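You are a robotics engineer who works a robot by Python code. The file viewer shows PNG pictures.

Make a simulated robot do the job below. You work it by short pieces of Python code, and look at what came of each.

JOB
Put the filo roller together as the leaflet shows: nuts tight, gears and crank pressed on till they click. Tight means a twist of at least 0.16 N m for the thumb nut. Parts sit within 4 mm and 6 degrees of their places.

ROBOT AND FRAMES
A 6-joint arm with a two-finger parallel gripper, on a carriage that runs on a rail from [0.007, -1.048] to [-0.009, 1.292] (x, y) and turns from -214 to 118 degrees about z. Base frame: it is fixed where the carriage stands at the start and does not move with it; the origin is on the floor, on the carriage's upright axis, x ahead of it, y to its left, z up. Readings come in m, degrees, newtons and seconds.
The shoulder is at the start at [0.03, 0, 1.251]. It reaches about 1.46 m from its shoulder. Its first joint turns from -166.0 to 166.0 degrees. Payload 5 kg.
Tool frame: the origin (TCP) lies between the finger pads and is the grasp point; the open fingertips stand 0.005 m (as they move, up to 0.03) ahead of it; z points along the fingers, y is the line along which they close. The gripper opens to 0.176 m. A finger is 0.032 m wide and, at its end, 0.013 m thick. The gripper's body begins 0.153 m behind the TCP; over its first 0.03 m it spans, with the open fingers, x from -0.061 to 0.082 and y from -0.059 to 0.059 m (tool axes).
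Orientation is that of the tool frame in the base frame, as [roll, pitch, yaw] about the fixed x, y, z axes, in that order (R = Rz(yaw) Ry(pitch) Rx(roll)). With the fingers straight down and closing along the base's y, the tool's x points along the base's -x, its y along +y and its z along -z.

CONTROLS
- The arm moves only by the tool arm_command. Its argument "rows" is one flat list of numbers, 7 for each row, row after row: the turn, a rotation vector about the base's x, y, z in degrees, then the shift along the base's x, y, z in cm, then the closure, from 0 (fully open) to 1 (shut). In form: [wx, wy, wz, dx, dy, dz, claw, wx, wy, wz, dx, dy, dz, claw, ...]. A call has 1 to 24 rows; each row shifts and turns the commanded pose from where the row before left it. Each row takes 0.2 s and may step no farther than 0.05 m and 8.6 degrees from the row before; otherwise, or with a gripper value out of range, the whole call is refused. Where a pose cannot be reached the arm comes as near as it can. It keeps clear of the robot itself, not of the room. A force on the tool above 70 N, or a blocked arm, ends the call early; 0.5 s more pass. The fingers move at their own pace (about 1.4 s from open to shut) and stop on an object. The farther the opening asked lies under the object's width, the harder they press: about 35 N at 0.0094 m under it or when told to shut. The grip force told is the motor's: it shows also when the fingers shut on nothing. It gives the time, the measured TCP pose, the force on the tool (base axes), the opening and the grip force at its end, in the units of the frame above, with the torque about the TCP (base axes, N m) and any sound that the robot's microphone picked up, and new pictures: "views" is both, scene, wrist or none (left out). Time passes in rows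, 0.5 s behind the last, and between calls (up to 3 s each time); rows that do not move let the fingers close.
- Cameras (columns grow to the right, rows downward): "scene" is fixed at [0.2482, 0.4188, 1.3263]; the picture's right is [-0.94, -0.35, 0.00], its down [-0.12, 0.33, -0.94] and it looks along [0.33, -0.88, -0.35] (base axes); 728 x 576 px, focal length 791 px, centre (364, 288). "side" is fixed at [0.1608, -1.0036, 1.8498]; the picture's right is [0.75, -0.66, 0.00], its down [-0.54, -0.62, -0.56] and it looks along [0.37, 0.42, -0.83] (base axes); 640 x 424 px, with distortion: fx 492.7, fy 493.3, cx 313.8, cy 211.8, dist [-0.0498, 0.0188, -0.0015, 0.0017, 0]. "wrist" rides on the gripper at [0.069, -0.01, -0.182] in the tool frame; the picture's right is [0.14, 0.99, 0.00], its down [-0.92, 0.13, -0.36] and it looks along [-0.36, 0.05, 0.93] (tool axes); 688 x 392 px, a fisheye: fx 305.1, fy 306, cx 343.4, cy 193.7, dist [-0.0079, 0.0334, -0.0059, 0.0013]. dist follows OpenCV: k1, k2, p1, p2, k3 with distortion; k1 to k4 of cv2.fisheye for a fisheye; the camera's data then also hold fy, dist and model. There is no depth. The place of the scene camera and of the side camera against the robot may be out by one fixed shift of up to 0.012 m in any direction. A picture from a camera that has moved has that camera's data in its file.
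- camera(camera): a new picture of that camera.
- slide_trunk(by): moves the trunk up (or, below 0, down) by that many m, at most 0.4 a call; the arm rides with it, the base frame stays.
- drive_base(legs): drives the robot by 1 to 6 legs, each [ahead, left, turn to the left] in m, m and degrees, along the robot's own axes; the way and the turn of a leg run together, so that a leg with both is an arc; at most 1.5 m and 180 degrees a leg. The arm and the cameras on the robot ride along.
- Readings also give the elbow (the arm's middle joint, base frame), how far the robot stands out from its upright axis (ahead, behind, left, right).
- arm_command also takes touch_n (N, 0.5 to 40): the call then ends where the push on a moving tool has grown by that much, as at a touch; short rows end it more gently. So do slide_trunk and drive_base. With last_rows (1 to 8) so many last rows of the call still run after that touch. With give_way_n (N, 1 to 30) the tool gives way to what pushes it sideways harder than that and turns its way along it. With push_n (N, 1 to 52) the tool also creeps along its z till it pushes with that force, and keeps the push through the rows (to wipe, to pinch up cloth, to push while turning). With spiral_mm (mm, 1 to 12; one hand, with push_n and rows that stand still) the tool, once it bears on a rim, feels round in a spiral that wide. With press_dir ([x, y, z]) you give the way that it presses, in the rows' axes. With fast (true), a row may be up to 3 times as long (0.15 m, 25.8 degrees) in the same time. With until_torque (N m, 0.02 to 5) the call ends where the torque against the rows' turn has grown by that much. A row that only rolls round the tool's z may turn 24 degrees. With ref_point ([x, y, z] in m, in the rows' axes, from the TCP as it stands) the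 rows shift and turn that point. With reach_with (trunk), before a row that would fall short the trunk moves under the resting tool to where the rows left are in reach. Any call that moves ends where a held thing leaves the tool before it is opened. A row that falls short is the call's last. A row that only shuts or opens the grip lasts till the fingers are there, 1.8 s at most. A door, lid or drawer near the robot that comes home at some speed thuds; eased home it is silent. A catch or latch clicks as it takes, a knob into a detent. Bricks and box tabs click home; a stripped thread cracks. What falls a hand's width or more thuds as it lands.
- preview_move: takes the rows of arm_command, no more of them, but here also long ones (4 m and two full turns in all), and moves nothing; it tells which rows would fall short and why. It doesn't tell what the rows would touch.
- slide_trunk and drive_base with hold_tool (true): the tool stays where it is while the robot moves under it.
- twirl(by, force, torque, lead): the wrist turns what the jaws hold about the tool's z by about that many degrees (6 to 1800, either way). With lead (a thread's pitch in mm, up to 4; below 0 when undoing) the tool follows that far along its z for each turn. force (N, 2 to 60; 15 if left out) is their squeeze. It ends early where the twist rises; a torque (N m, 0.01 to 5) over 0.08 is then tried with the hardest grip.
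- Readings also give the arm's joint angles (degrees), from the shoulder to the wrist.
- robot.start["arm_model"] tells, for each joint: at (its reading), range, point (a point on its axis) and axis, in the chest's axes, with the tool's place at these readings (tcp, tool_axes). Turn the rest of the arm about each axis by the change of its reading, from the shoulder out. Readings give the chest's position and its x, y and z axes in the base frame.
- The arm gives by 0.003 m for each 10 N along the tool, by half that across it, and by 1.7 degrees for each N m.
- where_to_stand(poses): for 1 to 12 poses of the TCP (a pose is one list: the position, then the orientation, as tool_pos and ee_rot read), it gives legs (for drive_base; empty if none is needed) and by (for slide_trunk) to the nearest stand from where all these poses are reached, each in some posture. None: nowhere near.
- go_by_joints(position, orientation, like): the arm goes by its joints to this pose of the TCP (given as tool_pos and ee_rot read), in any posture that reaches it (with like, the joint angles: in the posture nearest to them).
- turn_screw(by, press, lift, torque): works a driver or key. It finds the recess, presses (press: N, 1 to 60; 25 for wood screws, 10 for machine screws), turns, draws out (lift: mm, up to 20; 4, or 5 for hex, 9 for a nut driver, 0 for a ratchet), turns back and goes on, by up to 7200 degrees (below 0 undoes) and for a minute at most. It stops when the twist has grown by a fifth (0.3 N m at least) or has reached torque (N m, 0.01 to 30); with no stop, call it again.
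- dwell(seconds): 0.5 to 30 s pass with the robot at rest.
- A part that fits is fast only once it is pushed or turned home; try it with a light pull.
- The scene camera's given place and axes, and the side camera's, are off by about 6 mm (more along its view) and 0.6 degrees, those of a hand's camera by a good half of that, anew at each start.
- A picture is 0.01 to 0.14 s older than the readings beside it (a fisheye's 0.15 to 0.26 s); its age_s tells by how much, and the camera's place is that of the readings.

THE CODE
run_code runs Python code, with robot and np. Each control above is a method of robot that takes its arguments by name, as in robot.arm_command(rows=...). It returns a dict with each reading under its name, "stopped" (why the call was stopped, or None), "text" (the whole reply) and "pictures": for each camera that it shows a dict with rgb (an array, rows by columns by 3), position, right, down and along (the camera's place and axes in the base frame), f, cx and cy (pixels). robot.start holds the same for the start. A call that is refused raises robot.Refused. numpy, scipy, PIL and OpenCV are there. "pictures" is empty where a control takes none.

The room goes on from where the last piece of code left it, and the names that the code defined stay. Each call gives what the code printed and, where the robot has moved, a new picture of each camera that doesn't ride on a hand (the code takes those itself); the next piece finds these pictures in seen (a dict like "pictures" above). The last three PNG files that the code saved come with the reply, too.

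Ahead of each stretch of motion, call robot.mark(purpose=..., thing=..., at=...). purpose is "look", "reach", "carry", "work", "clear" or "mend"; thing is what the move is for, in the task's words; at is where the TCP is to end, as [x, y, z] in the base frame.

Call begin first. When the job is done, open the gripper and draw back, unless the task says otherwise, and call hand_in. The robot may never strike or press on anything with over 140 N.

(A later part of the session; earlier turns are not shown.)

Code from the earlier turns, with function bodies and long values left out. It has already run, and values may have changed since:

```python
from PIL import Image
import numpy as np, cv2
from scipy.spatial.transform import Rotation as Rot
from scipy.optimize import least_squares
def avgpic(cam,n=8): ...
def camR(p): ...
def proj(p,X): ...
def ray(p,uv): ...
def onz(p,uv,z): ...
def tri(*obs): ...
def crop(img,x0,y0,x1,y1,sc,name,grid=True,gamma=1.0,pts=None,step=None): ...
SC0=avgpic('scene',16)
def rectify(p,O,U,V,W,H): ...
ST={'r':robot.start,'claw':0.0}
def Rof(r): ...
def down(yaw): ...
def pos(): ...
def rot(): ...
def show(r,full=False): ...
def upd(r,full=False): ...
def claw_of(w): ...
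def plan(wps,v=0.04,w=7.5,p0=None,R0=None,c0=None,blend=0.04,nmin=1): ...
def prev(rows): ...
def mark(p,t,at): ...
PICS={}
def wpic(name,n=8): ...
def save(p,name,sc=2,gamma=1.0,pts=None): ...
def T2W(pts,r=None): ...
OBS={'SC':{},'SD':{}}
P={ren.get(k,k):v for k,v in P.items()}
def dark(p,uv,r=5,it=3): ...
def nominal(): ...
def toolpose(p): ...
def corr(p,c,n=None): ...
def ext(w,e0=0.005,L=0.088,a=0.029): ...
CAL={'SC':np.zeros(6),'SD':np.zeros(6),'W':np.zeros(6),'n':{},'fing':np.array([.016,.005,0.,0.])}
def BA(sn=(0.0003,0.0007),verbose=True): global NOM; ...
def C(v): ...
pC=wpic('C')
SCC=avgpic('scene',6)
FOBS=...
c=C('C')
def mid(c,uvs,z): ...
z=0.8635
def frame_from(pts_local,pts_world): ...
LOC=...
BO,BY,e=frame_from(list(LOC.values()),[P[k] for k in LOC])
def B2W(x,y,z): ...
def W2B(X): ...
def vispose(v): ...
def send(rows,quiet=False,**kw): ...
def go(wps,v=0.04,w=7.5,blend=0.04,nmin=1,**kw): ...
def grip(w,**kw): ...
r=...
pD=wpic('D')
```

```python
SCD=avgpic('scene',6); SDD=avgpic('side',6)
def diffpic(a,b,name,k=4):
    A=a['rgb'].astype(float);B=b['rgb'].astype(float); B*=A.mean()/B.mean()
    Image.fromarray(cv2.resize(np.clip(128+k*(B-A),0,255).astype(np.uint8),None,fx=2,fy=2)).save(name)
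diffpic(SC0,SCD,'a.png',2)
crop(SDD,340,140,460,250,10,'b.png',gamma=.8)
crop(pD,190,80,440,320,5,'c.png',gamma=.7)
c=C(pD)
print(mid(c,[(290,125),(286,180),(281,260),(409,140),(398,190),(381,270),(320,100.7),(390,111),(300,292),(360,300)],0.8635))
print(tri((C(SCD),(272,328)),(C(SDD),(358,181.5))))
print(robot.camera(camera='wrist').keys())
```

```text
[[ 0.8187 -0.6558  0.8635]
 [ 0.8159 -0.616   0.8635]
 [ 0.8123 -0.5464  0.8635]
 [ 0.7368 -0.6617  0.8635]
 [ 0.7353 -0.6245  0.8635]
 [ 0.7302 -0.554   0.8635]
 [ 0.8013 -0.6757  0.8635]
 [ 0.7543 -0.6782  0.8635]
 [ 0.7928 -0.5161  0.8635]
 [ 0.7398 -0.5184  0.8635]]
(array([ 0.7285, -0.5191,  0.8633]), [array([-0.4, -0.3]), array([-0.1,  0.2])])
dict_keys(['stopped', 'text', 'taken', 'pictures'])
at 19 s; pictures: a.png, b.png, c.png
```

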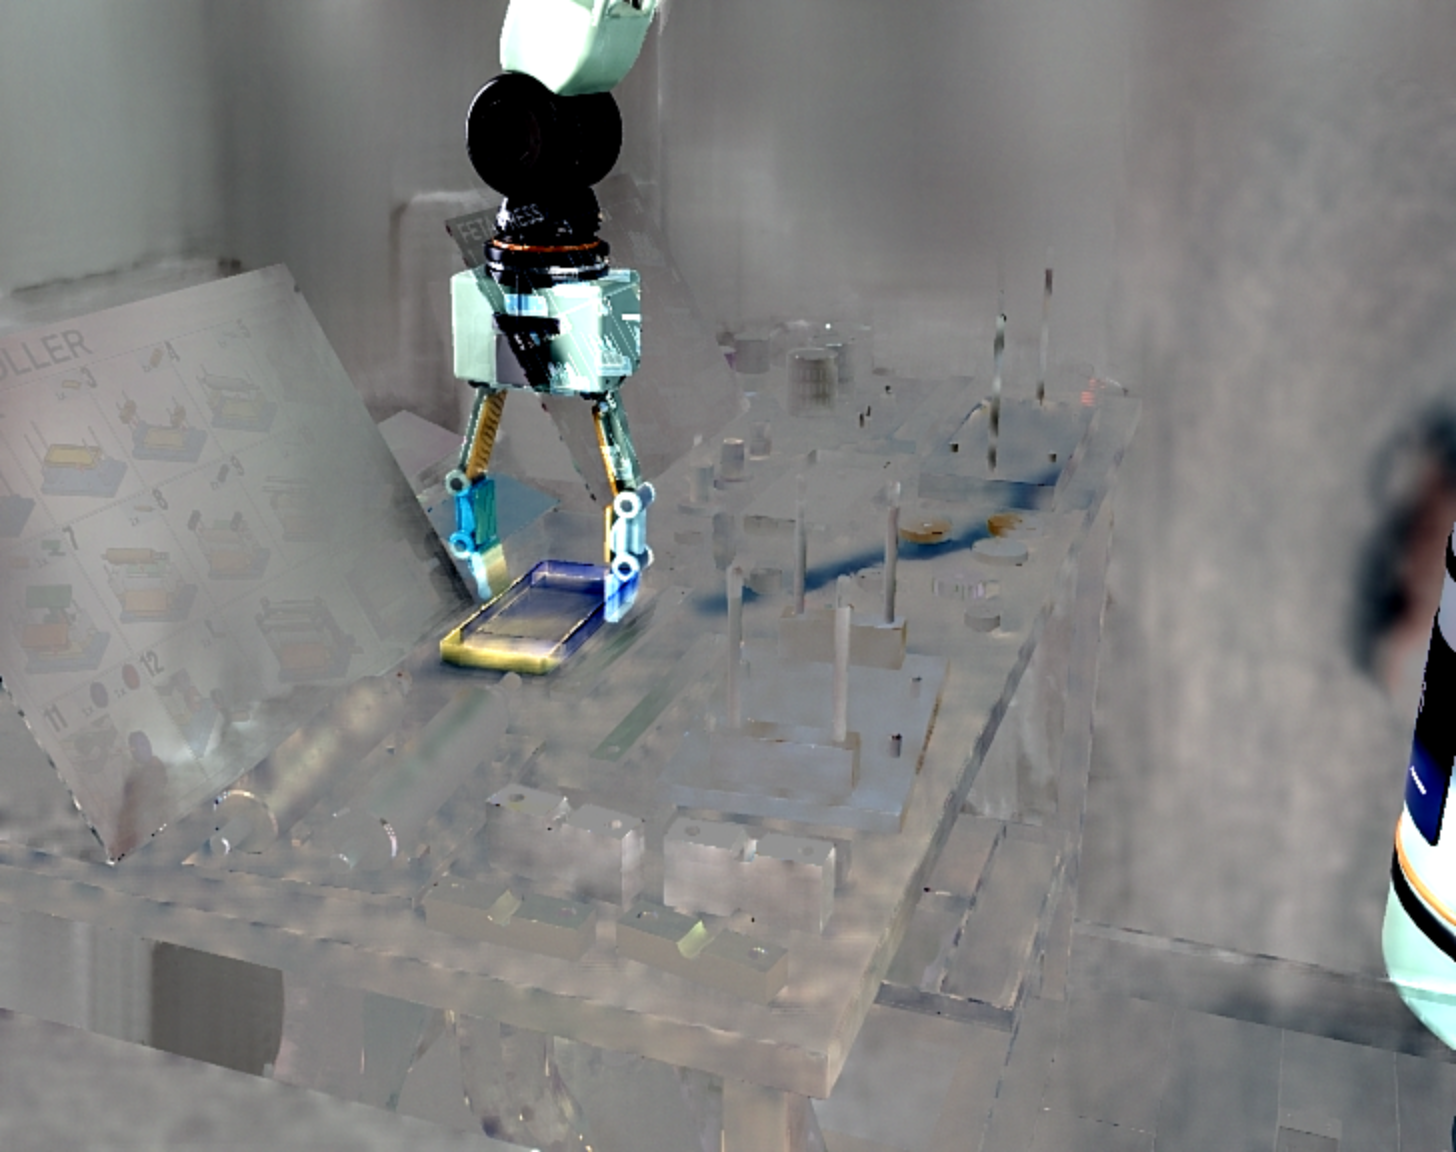

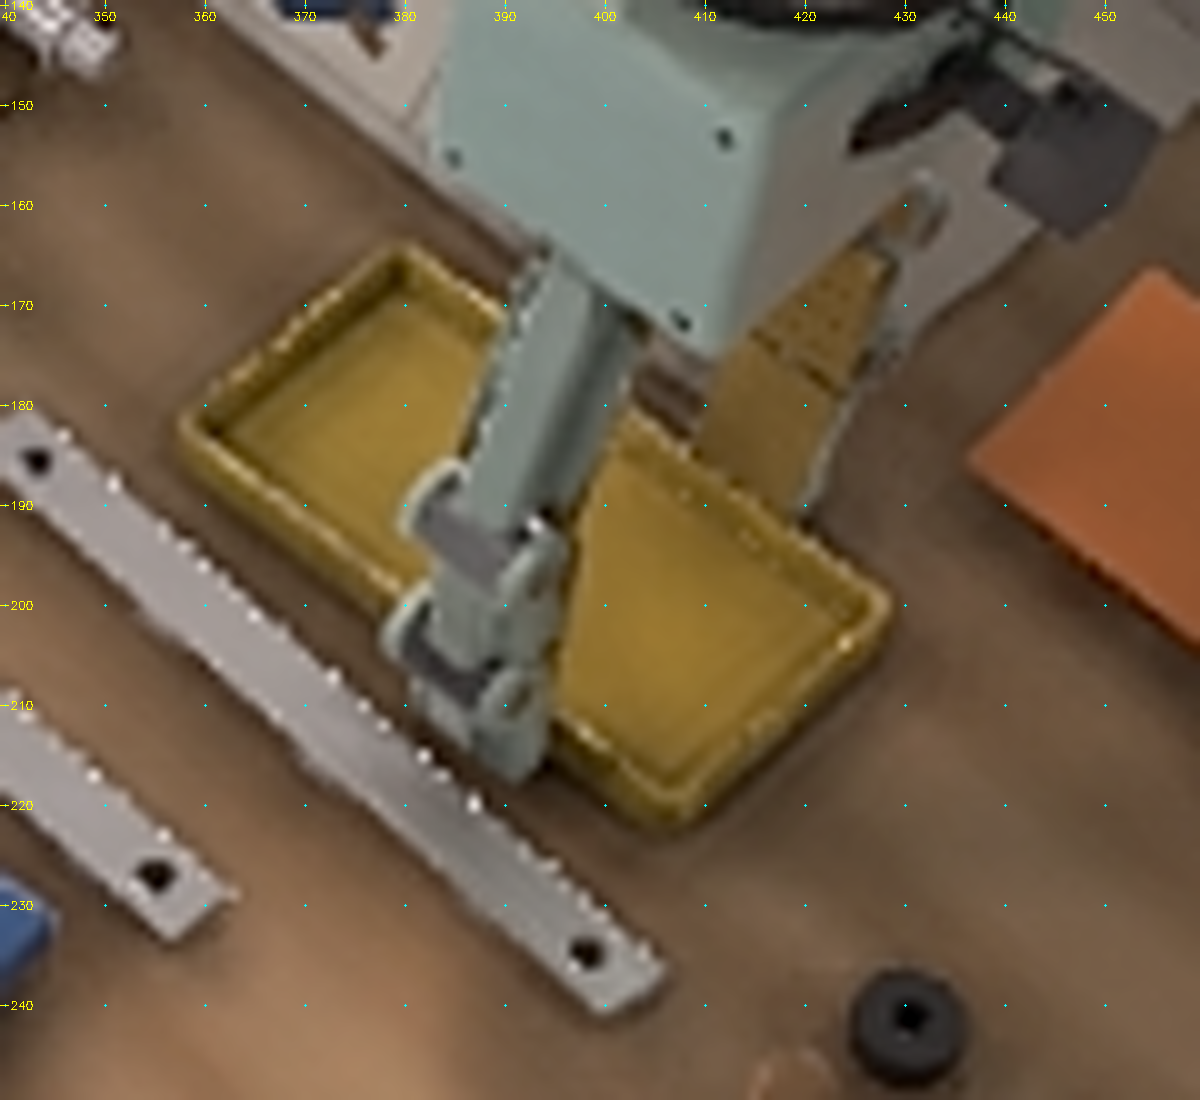

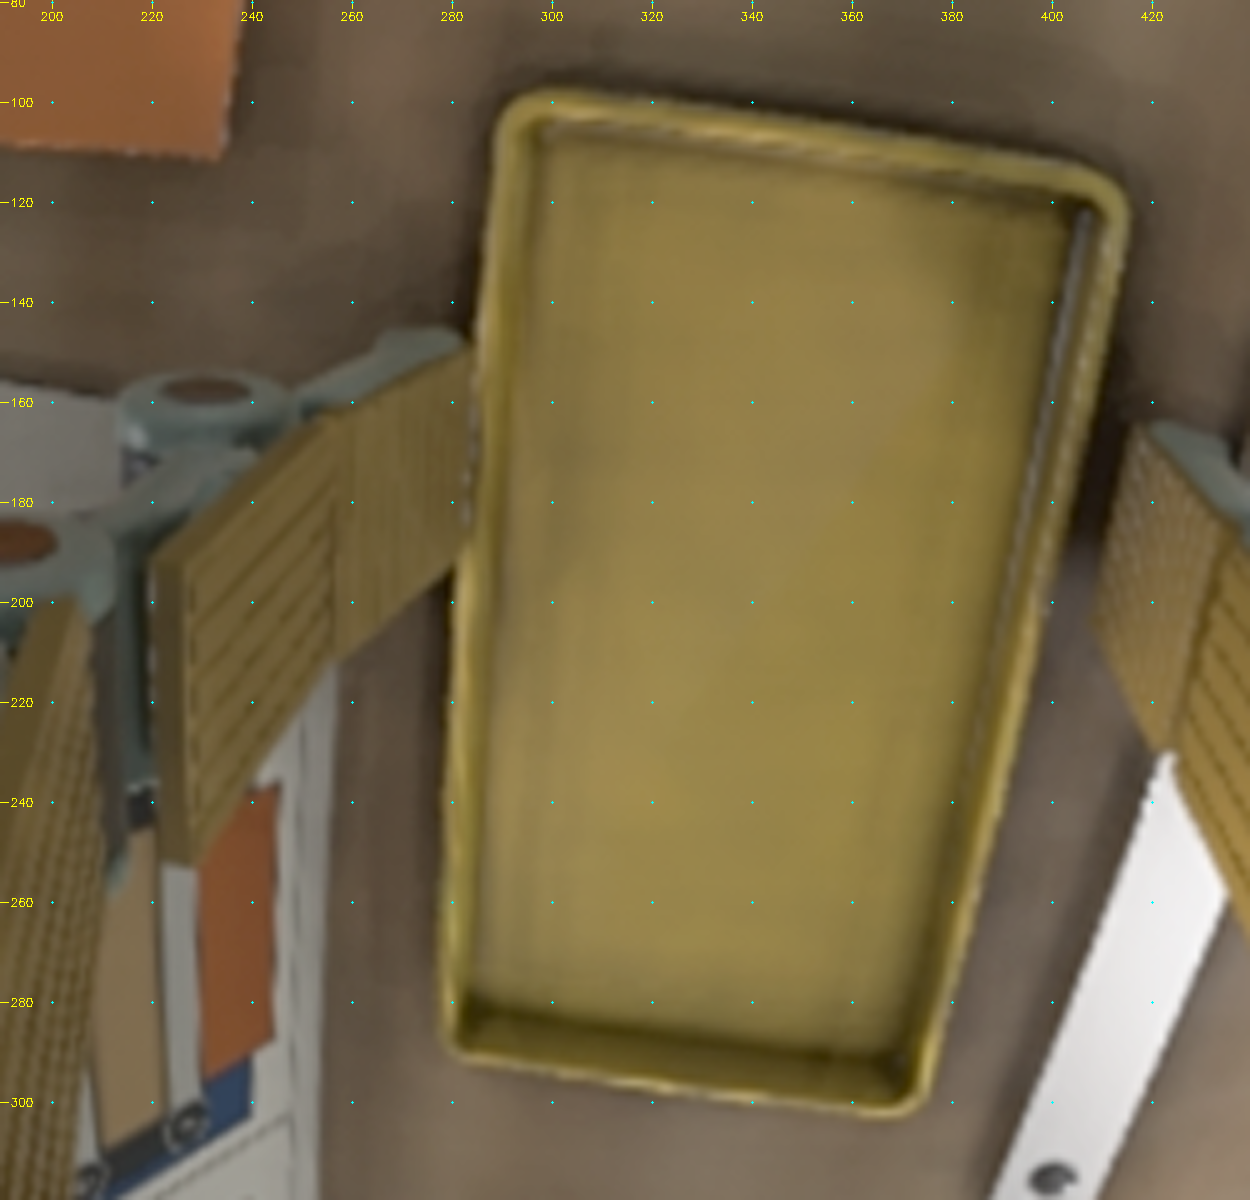

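```python
mark('mend','yellow tray',(0.774,-0.600,0.905))
r=go([((0.7725,-0.6253,0.902),None,claw_of(0.102)),((0.774,-0.600,0.905),None,claw_of(0.104))],v=0.015,blend=0.008)
pE=wpic('E'); crop(pE,190,20,520,320,4,'a.png',gamma=.7)
crop(avgpic('scene',3),200,230,360,350,7,'b.png')
```

```text
time=20.7 tool_pos=[0.7731, -0.6001, 0.9063] ee_rot=[-179.6, -0.2, -86.7] contact_force=[0.8, 0.3, -0.1] torque=[0.04, -0.04, 0.0] width=0.1061 grip_force=0.1 stopped= None
   > joints allow a turn about the tool's z of: [270.0, -70.0]
   reading-est mm [-0.9 -0.1  1.3] deg [-0.18 -0.41  0.15]
at 21 s; pictures: scene, side, a.png, b.png
```

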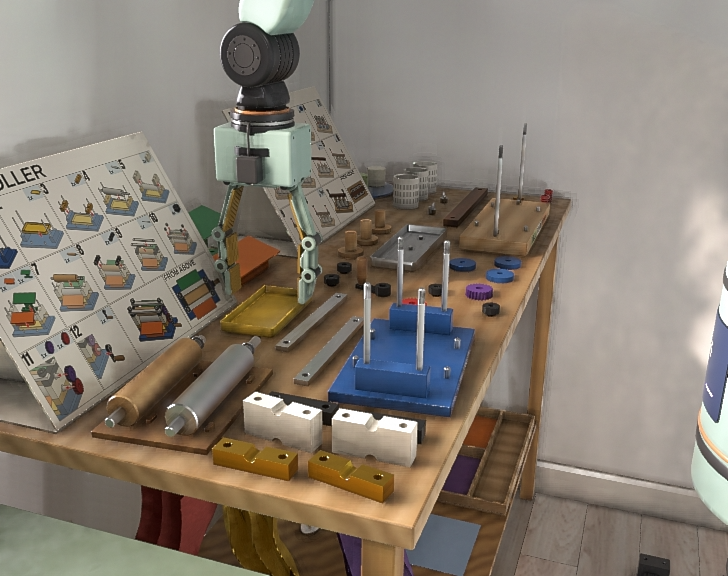

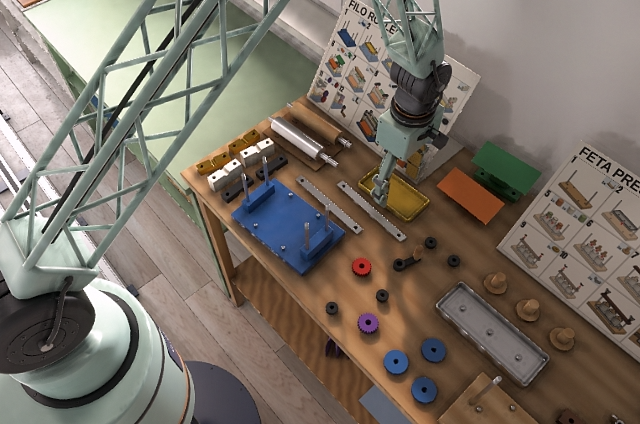

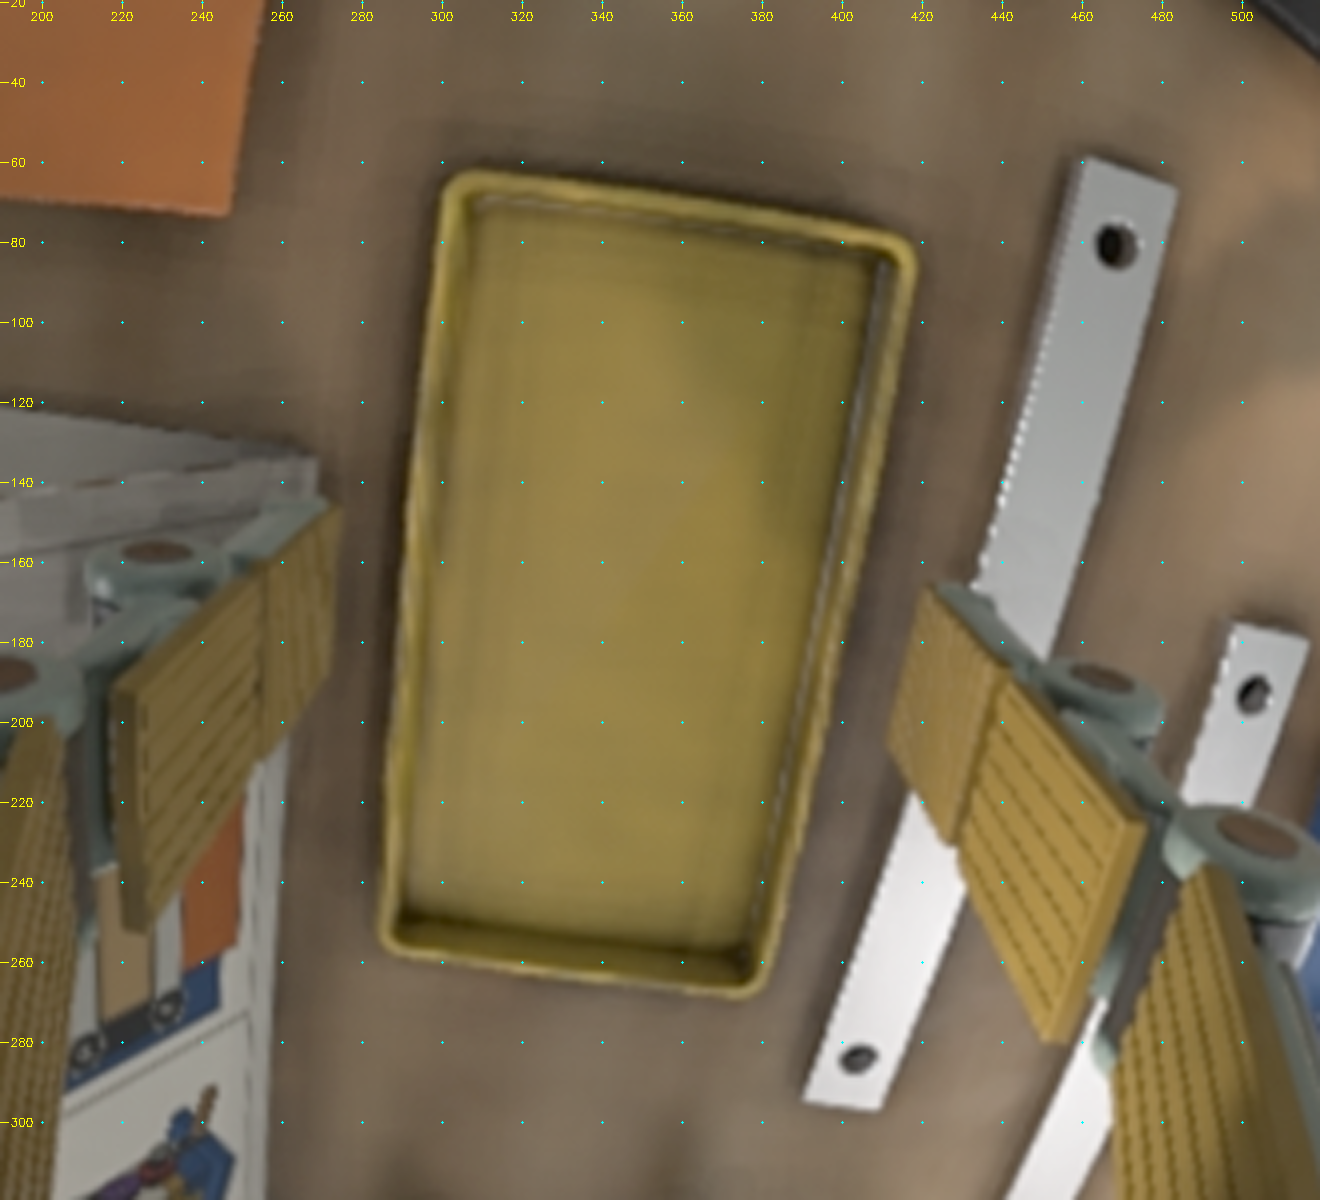

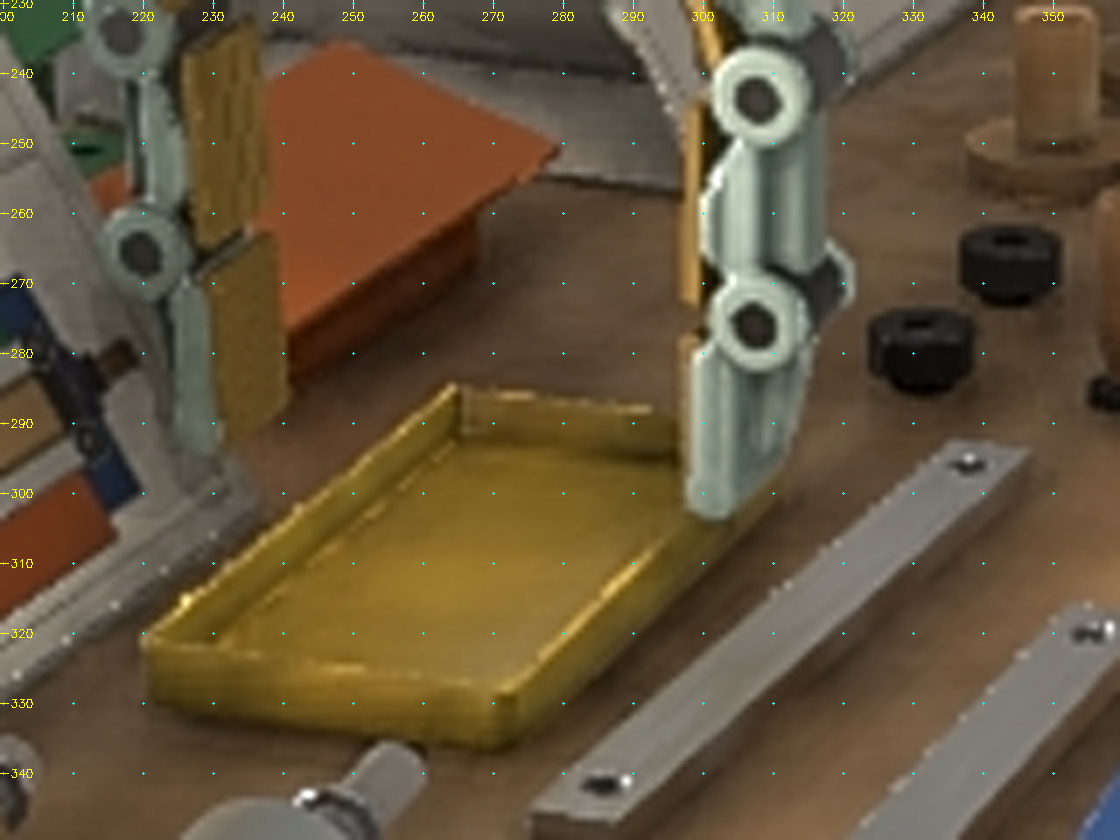

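```python
from scipy.ndimage import map_coordinates, gaussian_filter
def samp(p,uv,ch=None):
    im=p['rgb'].astype(float); g=im.mean(2) if ch is None else im@np.array(ch,float)
    return map_coordinates(g,[uv[:,1],uv[:,0]],order=3,mode='nearest')
def circfit(c,X,r,sign=1,search=0.002,n=(0,0,1),ch=None,arc=None,fixr=False,it=3):
    """fit a circle edge (sign=1: brighter outside) in the plane through X with normal n; returns centre, radius, rms"""
    n=np.array(n,float); a=np.cross(n,[0,1,0]) if abs(n[1])<.9 else np.cross(n,[0,0,1]); a/=np.linalg.norm(a); b=np.cross(n,a)
    if n[2]==1: a,b=np.array([1.,0,0]),np.array([0,1.,0])
    X=np.array(X,float); th=np.radians(np.arange(0,360,7.5) if arc is None else np.linspace(*arc,36)); r0=r
    im=c['rgb'].astype(float); g=im.mean(2) if ch is None else im@np.array(ch,float)
    from scipy.ndimage import spline_filter
    g=spline_filter(g,3)
    for k in range(it):
        s=search if k==0 else min(search,0.0015); rr=np.linspace(max(r-s,0.0005),r+s,61)
        dirs=np.cos(th)[:,None]*a+np.sin(th)[:,None]*b
        uv=proj(c,(X+rr[None,:,None]*dirs[:,None,:]).reshape(-1,3))
        v=map_coordinates(g,[uv[:,1],uv[:,0]],order=3,mode='nearest',prefilter=False).reshape(len(th),-1)
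        gr=sign*np.gradient(v,axis=1); j=gr.argmax(1); wt=np.clip(gr.max(1)/max(np.median(gr.max(1)),1e-6),0,1)
        pts=np.c_[rr[j]*np.cos(th),rr[j]*np.sin(th)]
        f=lambda x:wt*(np.hypot(pts[:,0]-x[0],pts[:,1]-x[1])-(r0 if fixr else x[2]))*1000
        s_=least_squares(f,[0,0,r],loss='cauchy',f_scale=.25,x_scale=1e-3); X=X+s_.x[0]*a+s_.x[1]*b; r=r0 if fixr else s_.x[2]
    return X,r,np.median(np.abs(s_.fun))
RAD={'b':.0043,'w':.0043,'g':.0043,'k':.0043,'r':.0055,'p':.0055}
def addholes(v,ks,sg=.4,search=.0025):
    c=C(v); OBS.setdefault(v,{})
    for k in ks:
        uv=proj(c,P[k])[0]
        if not(6<uv[0]<682 and 6<uv[1]<350): continue
        X,r,e=circfit(c,P[k],RAD[k[0]],search=search,ch=(1,0,0) if k in('red','purple') else None)
        ok=e<.35 and abs(r-RAD[k[0]])<.001
        print(v,k,((X-P[k])*1000)[:2].round(1),round(r*1000,2),round(e,2),'' if ok else 'REJ',end=' | ')
        if ok: OBS[v][k]=(*proj(c,X)[0],sg)
    print()
addholes('C',['b2a','b2b','b1a','red','purple']); addholes('D',['b2a','b2b','red','purple']); addholes('E',['b2a','b2b','b1b','red','purple'])
OBS['E']['or3']=(247,73.3,1); OBS['D']['or3']=(234,111.3,1)
FOBS+=[('E','E',1,1,421,165.5),('E','E',-1,1,411,206),('E','E',1,-1,275,146),('E','SC',-1,-1,231.5,293.5),('E','SC',1,-1,241,287.5)]
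BA(sn=(0.0006,0.001))
c=C('E'); print(mid(c,[(299.5,100),(293,160),(287.5,230),(414,110),(402,170),(385.5,240),(330,66),(390,75.5),(310,259),(360,265.5)],0.8635))
for v in 'CDE': print(vispose(v)[0],vispose(v)[1].as_euler('xyz',degrees=True))
print({k:P[k] for k in('b2a','b2b','red')})
```

```text
C b2a [-0.3  0.3] 4.5 0.16  | C b2b [0.  0.2] 4.51 0.1  | C b1a [-0.  -0.6] 4.52 0.25  | C red [-0.1 -0.2] 5.91 0.1  | C purple [-0.1 -0.1] 5.95 0.1  | 
D b2a [-2.   1.8] 4.59 0.16  | D b2b [-1.4  0.3] 4.66 0.1  | D red [-2.9 -0.1] 6.1 0.05  | D purple [-3.8 -1.1] 6.2 0.09  | 
E b2a [-3.   3.3] 4.69 0.13  | E b2b [-2.5 -0.2] 4.63 0.11  | E b1b [-3.9  1.3] 4.66 0.06  | E red [-5.3 -0.7] 6.16 0.03  | E purple [-2.9 -0.4] 3.27 0.23 REJ | 
SC [-0.0013 -0.006  -0.0064 -0.0023  0.0084 -0.0044]
SD [-0.0089 -0.0025 -0.0039 -0.0081  0.0026  0.0075]
W [-0.0008 -0.0004  0.0002 -0.0073 -0.0022  0.0011]
fing [0.016  0.0047 0.0005 0.0022]
sdW [0.0006 0.0008 0.0017 0.0024 0.0023 0.0021] sd pt [0.001  0.0012 0.002 ]
SC rms 0.21 {} 
SD rms 0.26 {} 
B rms 0.3 {} [ 0.0004 -0.0004  0.0001 -0.0009 -0.0007 -0.0001]
A rms 0.14 {} [-0.0002  0.0004  0.0003  0.001   0.0004  0.0013]
C rms 0.38 {'tray3': [1.4, 0.1]} [-0.0006  0.0003  0.0012  0.0006  0.0011 -0.0004]
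D rms 0.12 {} [ 0.0002  0.     -0.0001  0.     -0.0002 -0.0003]
E rms 0.19 {} [ 0.0004  0.     -0.002  -0.0002 -0.0006 -0.0001]
f rms 0.69 {('B', 'B', -1, -1): [0.8, -1.9], ('E', 'E', -1, 1): [1.5, 0.1], ('E', 'E', 1, -1): [-1.6, -0.2]} 
[[ 0.8167 -0.6471  0.8635]
 [ 0.8144 -0.6016  0.8635]
 [ 0.8111 -0.5413  0.8635]
 [ 0.7335 -0.6567  0.8635]
 [ 0.7313 -0.61    0.8635]
 [ 0.7288 -0.5481  0.8635]
 [ 0.7995 -0.6752  0.8635]
 [ 0.7564 -0.6773  0.8635]
 [ 0.7884 -0.5167  0.8635]
 [ 0.7443 -0.5187  0.8635]]
[ 0.7718 -0.6246  0.9461] [179.7528  -0.0019 -86.7705]
[ 0.7735 -0.6253  0.8854] [-178.9901    0.2085  -86.729 ]
[ 0.7735 -0.6006  0.9038] [-179.7013   -0.2137  -86.7414]
{'b2a': array([ 0.6962, -0.4998,  0.8564]), 'b2b': array([ 0.6941, -0.6894,  0.8563]), 'red': array([ 0.57  , -0.6916,  0.8626])}
at 21 s; pictures: none, as the robot has not moved
```

```python
ST['p'],ST['R']=vispose('E')
mark('reach','yellow tray',(0.7725,-0.597,0.882))
r=go([((0.7725,-0.597,0.894),down(-86.9),claw_of(0.099)),((0.7725,-0.597,0.882),None,None)],v=0.006,blend=.004,touch_n=4)
if not r['stopped']: r=grip(0.079)
pF=wpic('F'); crop(pF,190,20,520,320,4,'a.png',gamma=.7)
crop(avgpic('scene',3),200,230,360,350,7,'b.png')
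```

```text
time=22.4 tool_pos=[0.7722, -0.5967, 0.8826] ee_rot=[-179.9, 0.2, -87.3] contact_force=[0.8, -0.9, 0.6] torque=[0.0, -0.03, -0.03] width=0.0992 grip_force=0.1 stopped= None
   > joints allow a turn about the tool's z of: [270.0, -70.0]
   reading-est mm [-0.3  0.3  0.6] deg [ 0.2  -0.09 -0.4 ]
time=23.1 tool_pos=[0.7721, -0.5967, 0.8827] ee_rot=[-179.9, 0.2, -87.3] contact_force=[-0.1, 0.4, -0.1] torque=[-0.03, 0.01, 0.0] width=0.0859 grip_force=20.4 stopped= None
   > mean force: [0.02, -0.04, 0.49]
   > joints allow a turn about the tool's z of: [270.0, -70.0]
   reading-est mm [-0.4  0.3  0.7] deg [ 0.2  -0.09 -0.4 ]
at 23 s; pictures: scene, side, a.png, b.png
```

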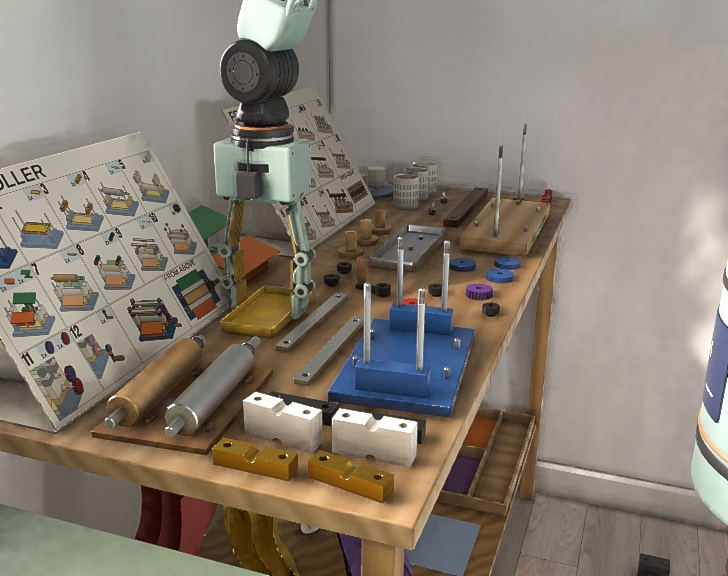

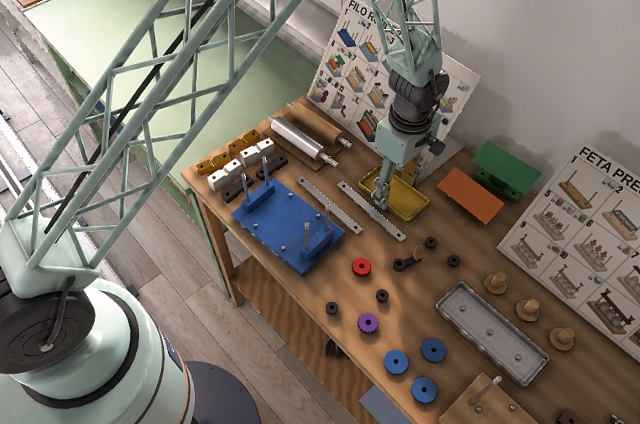

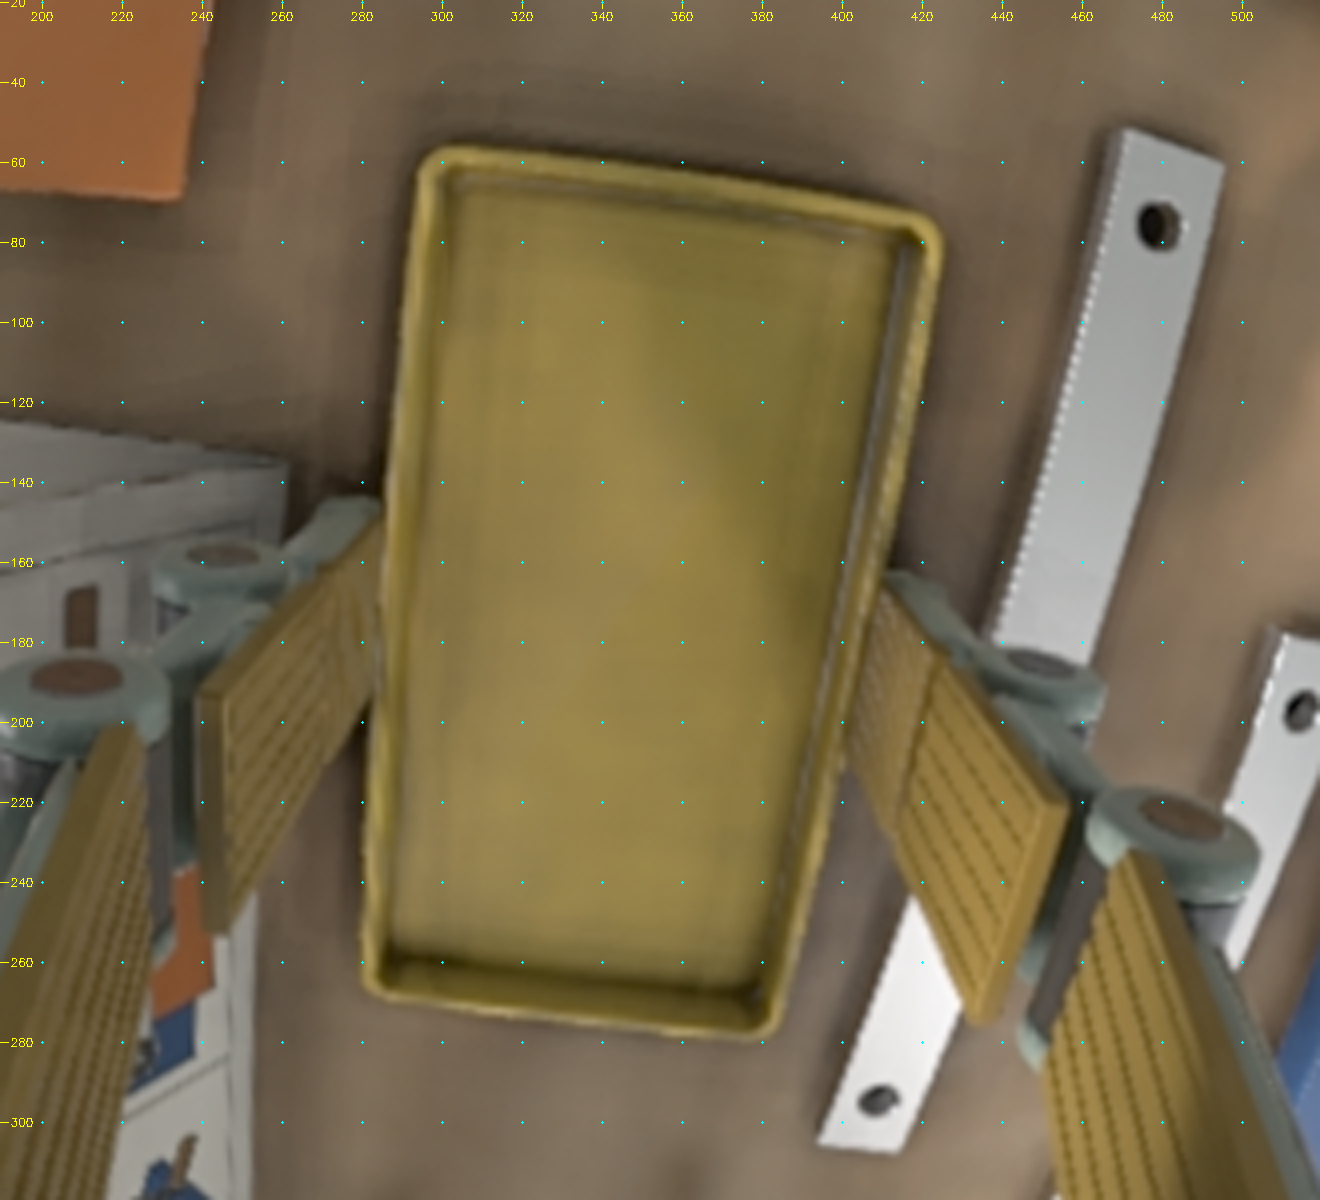

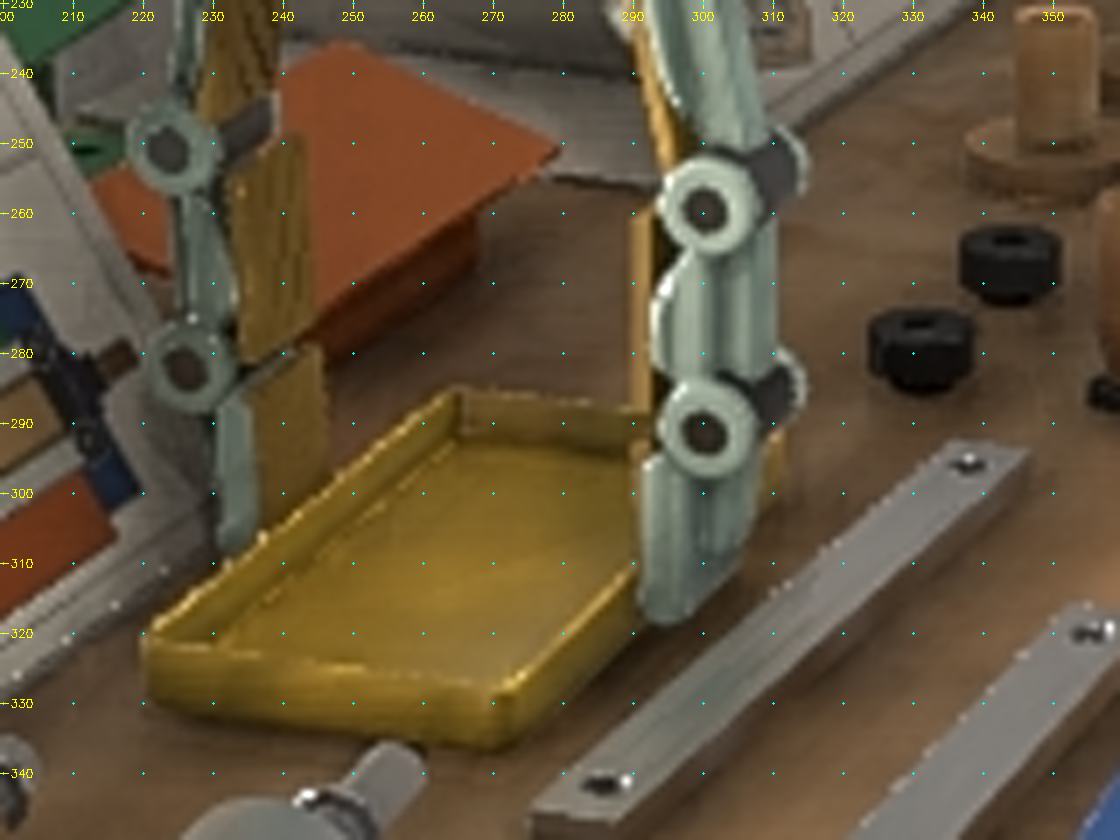

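```python
addholes('F',['b2a','b2b','b1b','red'])
mark('carry','yellow tray',B2W(0,0,0.897))
r=go([((0.7725,-0.597,0.945),None,None),(B2W(0.17,0,0.96),down(-90+BY),None),(B2W(0,0,0.96),None,None),(B2W(0,0,0.938),None,None)],v=0.035,blend=.04)
pG=wpic('G'); save(pG,'a.png',pts=proj(C('G'),np.array(list(P.values()))))
crop(pG,240,0,480,340,4,'b.png',gamma=.7)
```

```text
F b2a [-0.   1.7] 4.73 0.11  | F b2b [0.2 0.5] 4.57 0.09  | F b1b [-0.3  1. ] 4.64 0.09  | F red [-0.7  0.3] 6.04 0.05  | 
time=26.3 tool_pos=[0.5188, -0.4954, 0.9394] ee_rot=[-180.0, 0.1, -84.1] contact_force=[-0.1, -0.5, -0.3] torque=[-0.01, 0.01, 0.02] width=0.0859 grip_force=20.0 stopped= None
   > joints allow a turn about the tool's z of: [300.0, -100.0]
   reading-est mm [ 1.4 -1.   1.4] deg [ 0.1   0.01 -0.  ]
at 26 s; pictures: scene, side, a.png, b.png
```

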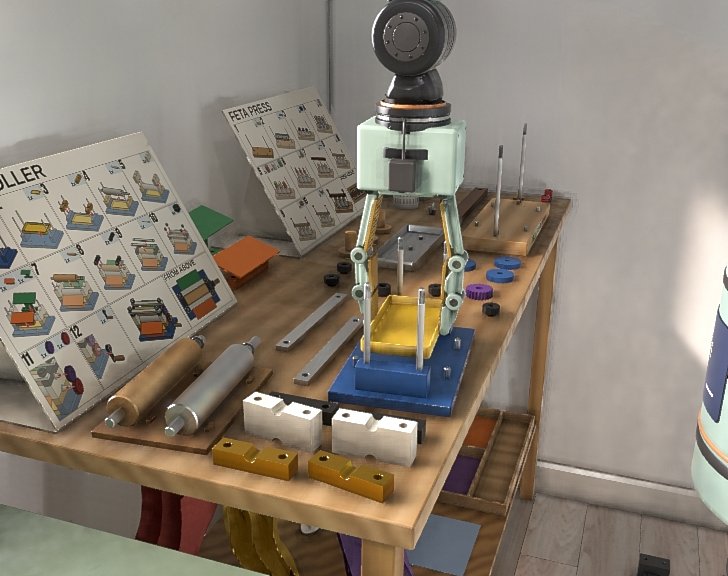

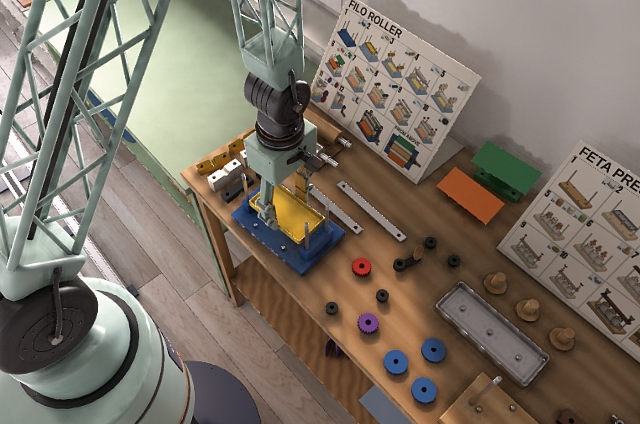

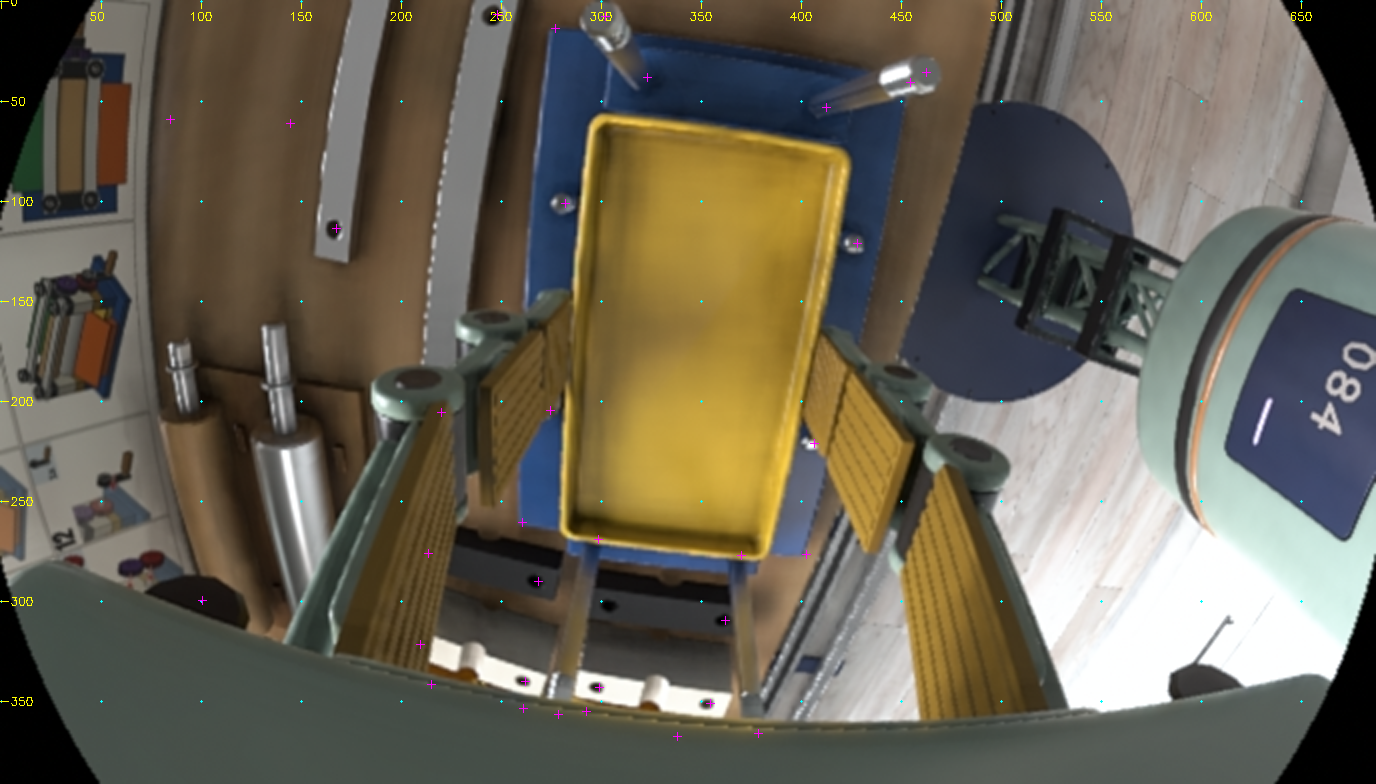

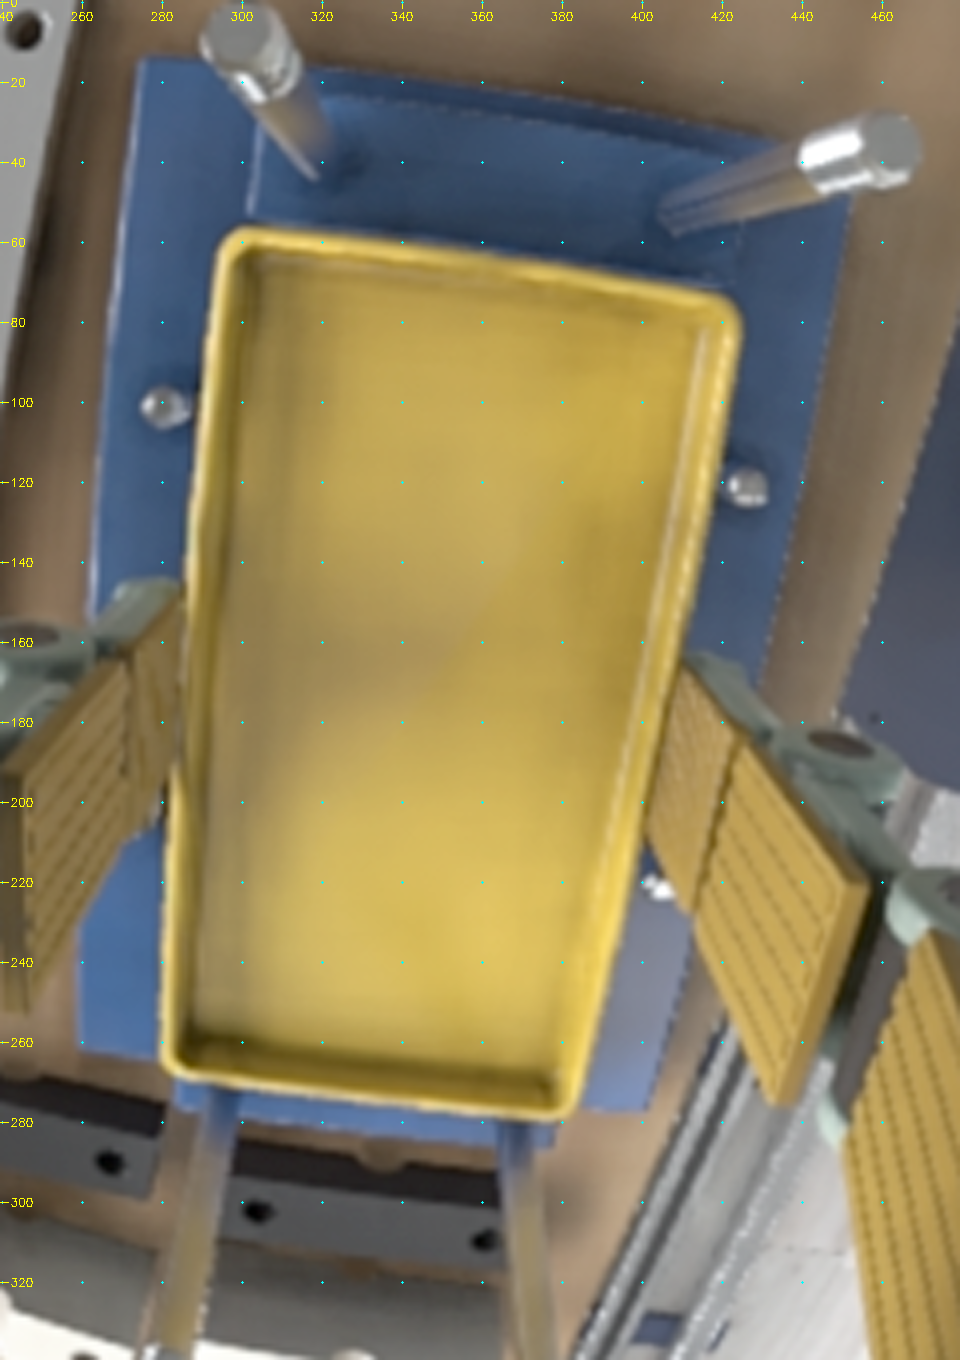

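```python
OBS['G']={'studC':(299.3,9,1),'studD':(461.3,36.5,.7),'pin4':(280.2,101.2,.6),'pin3':(426.4,121.2,.6),'pin2':(405,221.5,1),'basec3':(274,13.5,1),'basec4':(258.5,263,1),'basec1':(402,277,1)}
OBS['G']['k1a']=(*dark(pG,(303.8,302.3),6),.4); OBS['B']['k1a']=(330.3,279.3,1); P['k1a']=onz(C('G'),OBS['G']['k1a'][:2],.866)
for k,uv in {'k1b':(360.5,309.5),'k2b':(267,290),'w2b':(261,340),'w1a':(298,343),'w1b':(353.5,351.5)}.items(): OBS['G'][k]=(*dark(pG,uv,5),.5)
addholes('G',['b2a','b1b'])
BA(sn=(0.0008,0.0012))
def basefit(show_=True):
    global BO,BY
    ks=[k for k in LOC if not k.startswith('foot')]
    BO,BY,e=frame_from([LOC[k] for k in ks],[P[k] for k in ks])
    if show_: print('base',BO,BY,dict(zip(ks,(e*1000).round(1).tolist())),P['studA'][2],P['pin1'][2],P['b1a'][2])
basefit()
tp,tR=vispose('G'); print('tcp in base',W2B(tp),tR.as_euler('xyz',degrees=True))
zr=tp[2]-(0.8826-0.8637)
print(W2B(mid(C('G'),[(293.5,100),(283,230),(419,110),(391,240),(330,61),(390,70.5),(310,270.5),(360,276.5)],zr)))
print(W2B(mid(C('G'),[(330,55),(390,65.5),(310,279.5),(350,284),(340,25),(400,32)],0.898)))
```

```text
G b2a [2.1 0.7] 4.31 0.09  | G b1b [2.2 0.6] 4.52 0.09  | 
SC [-0.0005 -0.0065 -0.0065 -0.0022  0.009  -0.0032]
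SD [-0.0098 -0.0021 -0.0053 -0.007   0.0032  0.008 ]
W [-0.0002 -0.0006  0.0005 -0.0079 -0.0028  0.0019]
fing [0.016  0.0046 0.0004 0.0019]
sdW [0.0006 0.0008 0.0017 0.0022 0.0022 0.002 ] sd pt [0.0009 0.0012 0.002 ]
SC rms 0.22 {} 
SD rms 0.29 {} 
B rms 0.32 {} [ 0.0006 -0.0003  0.0002 -0.001  -0.0013 -0.    ]
A rms 0.14 {} [0.0001 0.0006 0.0004 0.001  0.0001 0.0015]
C rms 0.38 {'tray3': [1.4, 0.1]} [-0.0005  0.0004  0.0016  0.0007  0.0009 -0.0005]
D rms 0.12 {} [ 0.0003  0.0002  0.0003  0.0001 -0.0002 -0.0005]
E rms 0.14 {} [ 0.0005  0.0002 -0.0018 -0.0001 -0.0006 -0.0001]
F rms 0.1 {} [-0.0004 -0.0004 -0.0006 -0.0004 -0.0001 -0.0001]
G rms 0.24 {} [-0.0009 -0.0003 -0.0001  0.0001  0.0009  0.0002]
f rms 0.68 {('B', 'B', -1, -1): [0.7, -1.9], ('E', 'E', -1, 1): [1.5, 0.1], ('E', 'E', 1, -1): [-1.8, -0.1]} 
base [ 0.5173 -0.4948] 5.826546904208235 {'studA': [0.2, -0.9], 'studB': [0.3, -1.3], 'studC': [0.1, 0.9], 'studD': [-0.3, 0.8], 'pin1': [-0.5, -0.1], 'pin2': [0.2, 0.1], 'pin3': [0.5, 0.1], 'pin4': [-0.6, 0.4]} 0.9992999421199665 0.8795260011582217 0.8567368628668767
tcp in base [ 0.0011 -0.0002  0.9388] [179.9534   0.1027 -84.204 ]
[[ 0.0421 -0.0504  0.9199]
 [ 0.0422  0.0456  0.9199]
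 [-0.0406 -0.0556  0.9199]
 [-0.0401  0.0429  0.9199]
 [ 0.0217 -0.0784  0.9199]
 [-0.0172 -0.0779  0.9199]
 [ 0.0187  0.0798  0.9199]
 [-0.0221  0.0801  0.9199]]
[[ 0.0234 -0.0837  0.898 ]
 [-0.0197 -0.0825  0.898 ]
 [ 0.0187  0.1064  0.898 ]
 [-0.0181  0.1063  0.898 ]
 [ 0.0193 -0.1064  0.898 ]
 [-0.0232 -0.1082  0.898 ]]
at 26 s; pictures: none, as the robot has not moved
```

```python
ST['p'],ST['R']=vispose('G')
mark('carry','yellow tray',B2W(0,-0.001,0.896))
r=go([(B2W(0.0002,-0.001,0.893),down(-90+BY),None)],v=0.005,touch_n=3)
pH=wpic('H'); crop(pH,220,0,500,340,4,'a.png',gamma=.7)
```

```text
time=28.9 tool_pos=[0.5159, -0.4947, 0.9] ee_rot=[-180.0, 0.1, -84.1] contact_force=[0.8, -0.3, 0.9] torque=[0.01, 0.04, 0.01] width=0.0859 grip_force=20.3 stopped= stopped in row 11: the force on the tool changed by as much as was asked; the commanded pose now lies on the row's line, as far along as the tool got
   > joints allow a turn about the tool's z of: [270.0, -100.0]
   > stopped in row 11: the force on the tool changed by as much as was asked; the commanded pose now lies on the row's line, as far along as the tool got
   reading-est mm [0. 0. 0.] deg [0. 0. 0.]
at 29 s; pictures: scene, side, a.png
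```

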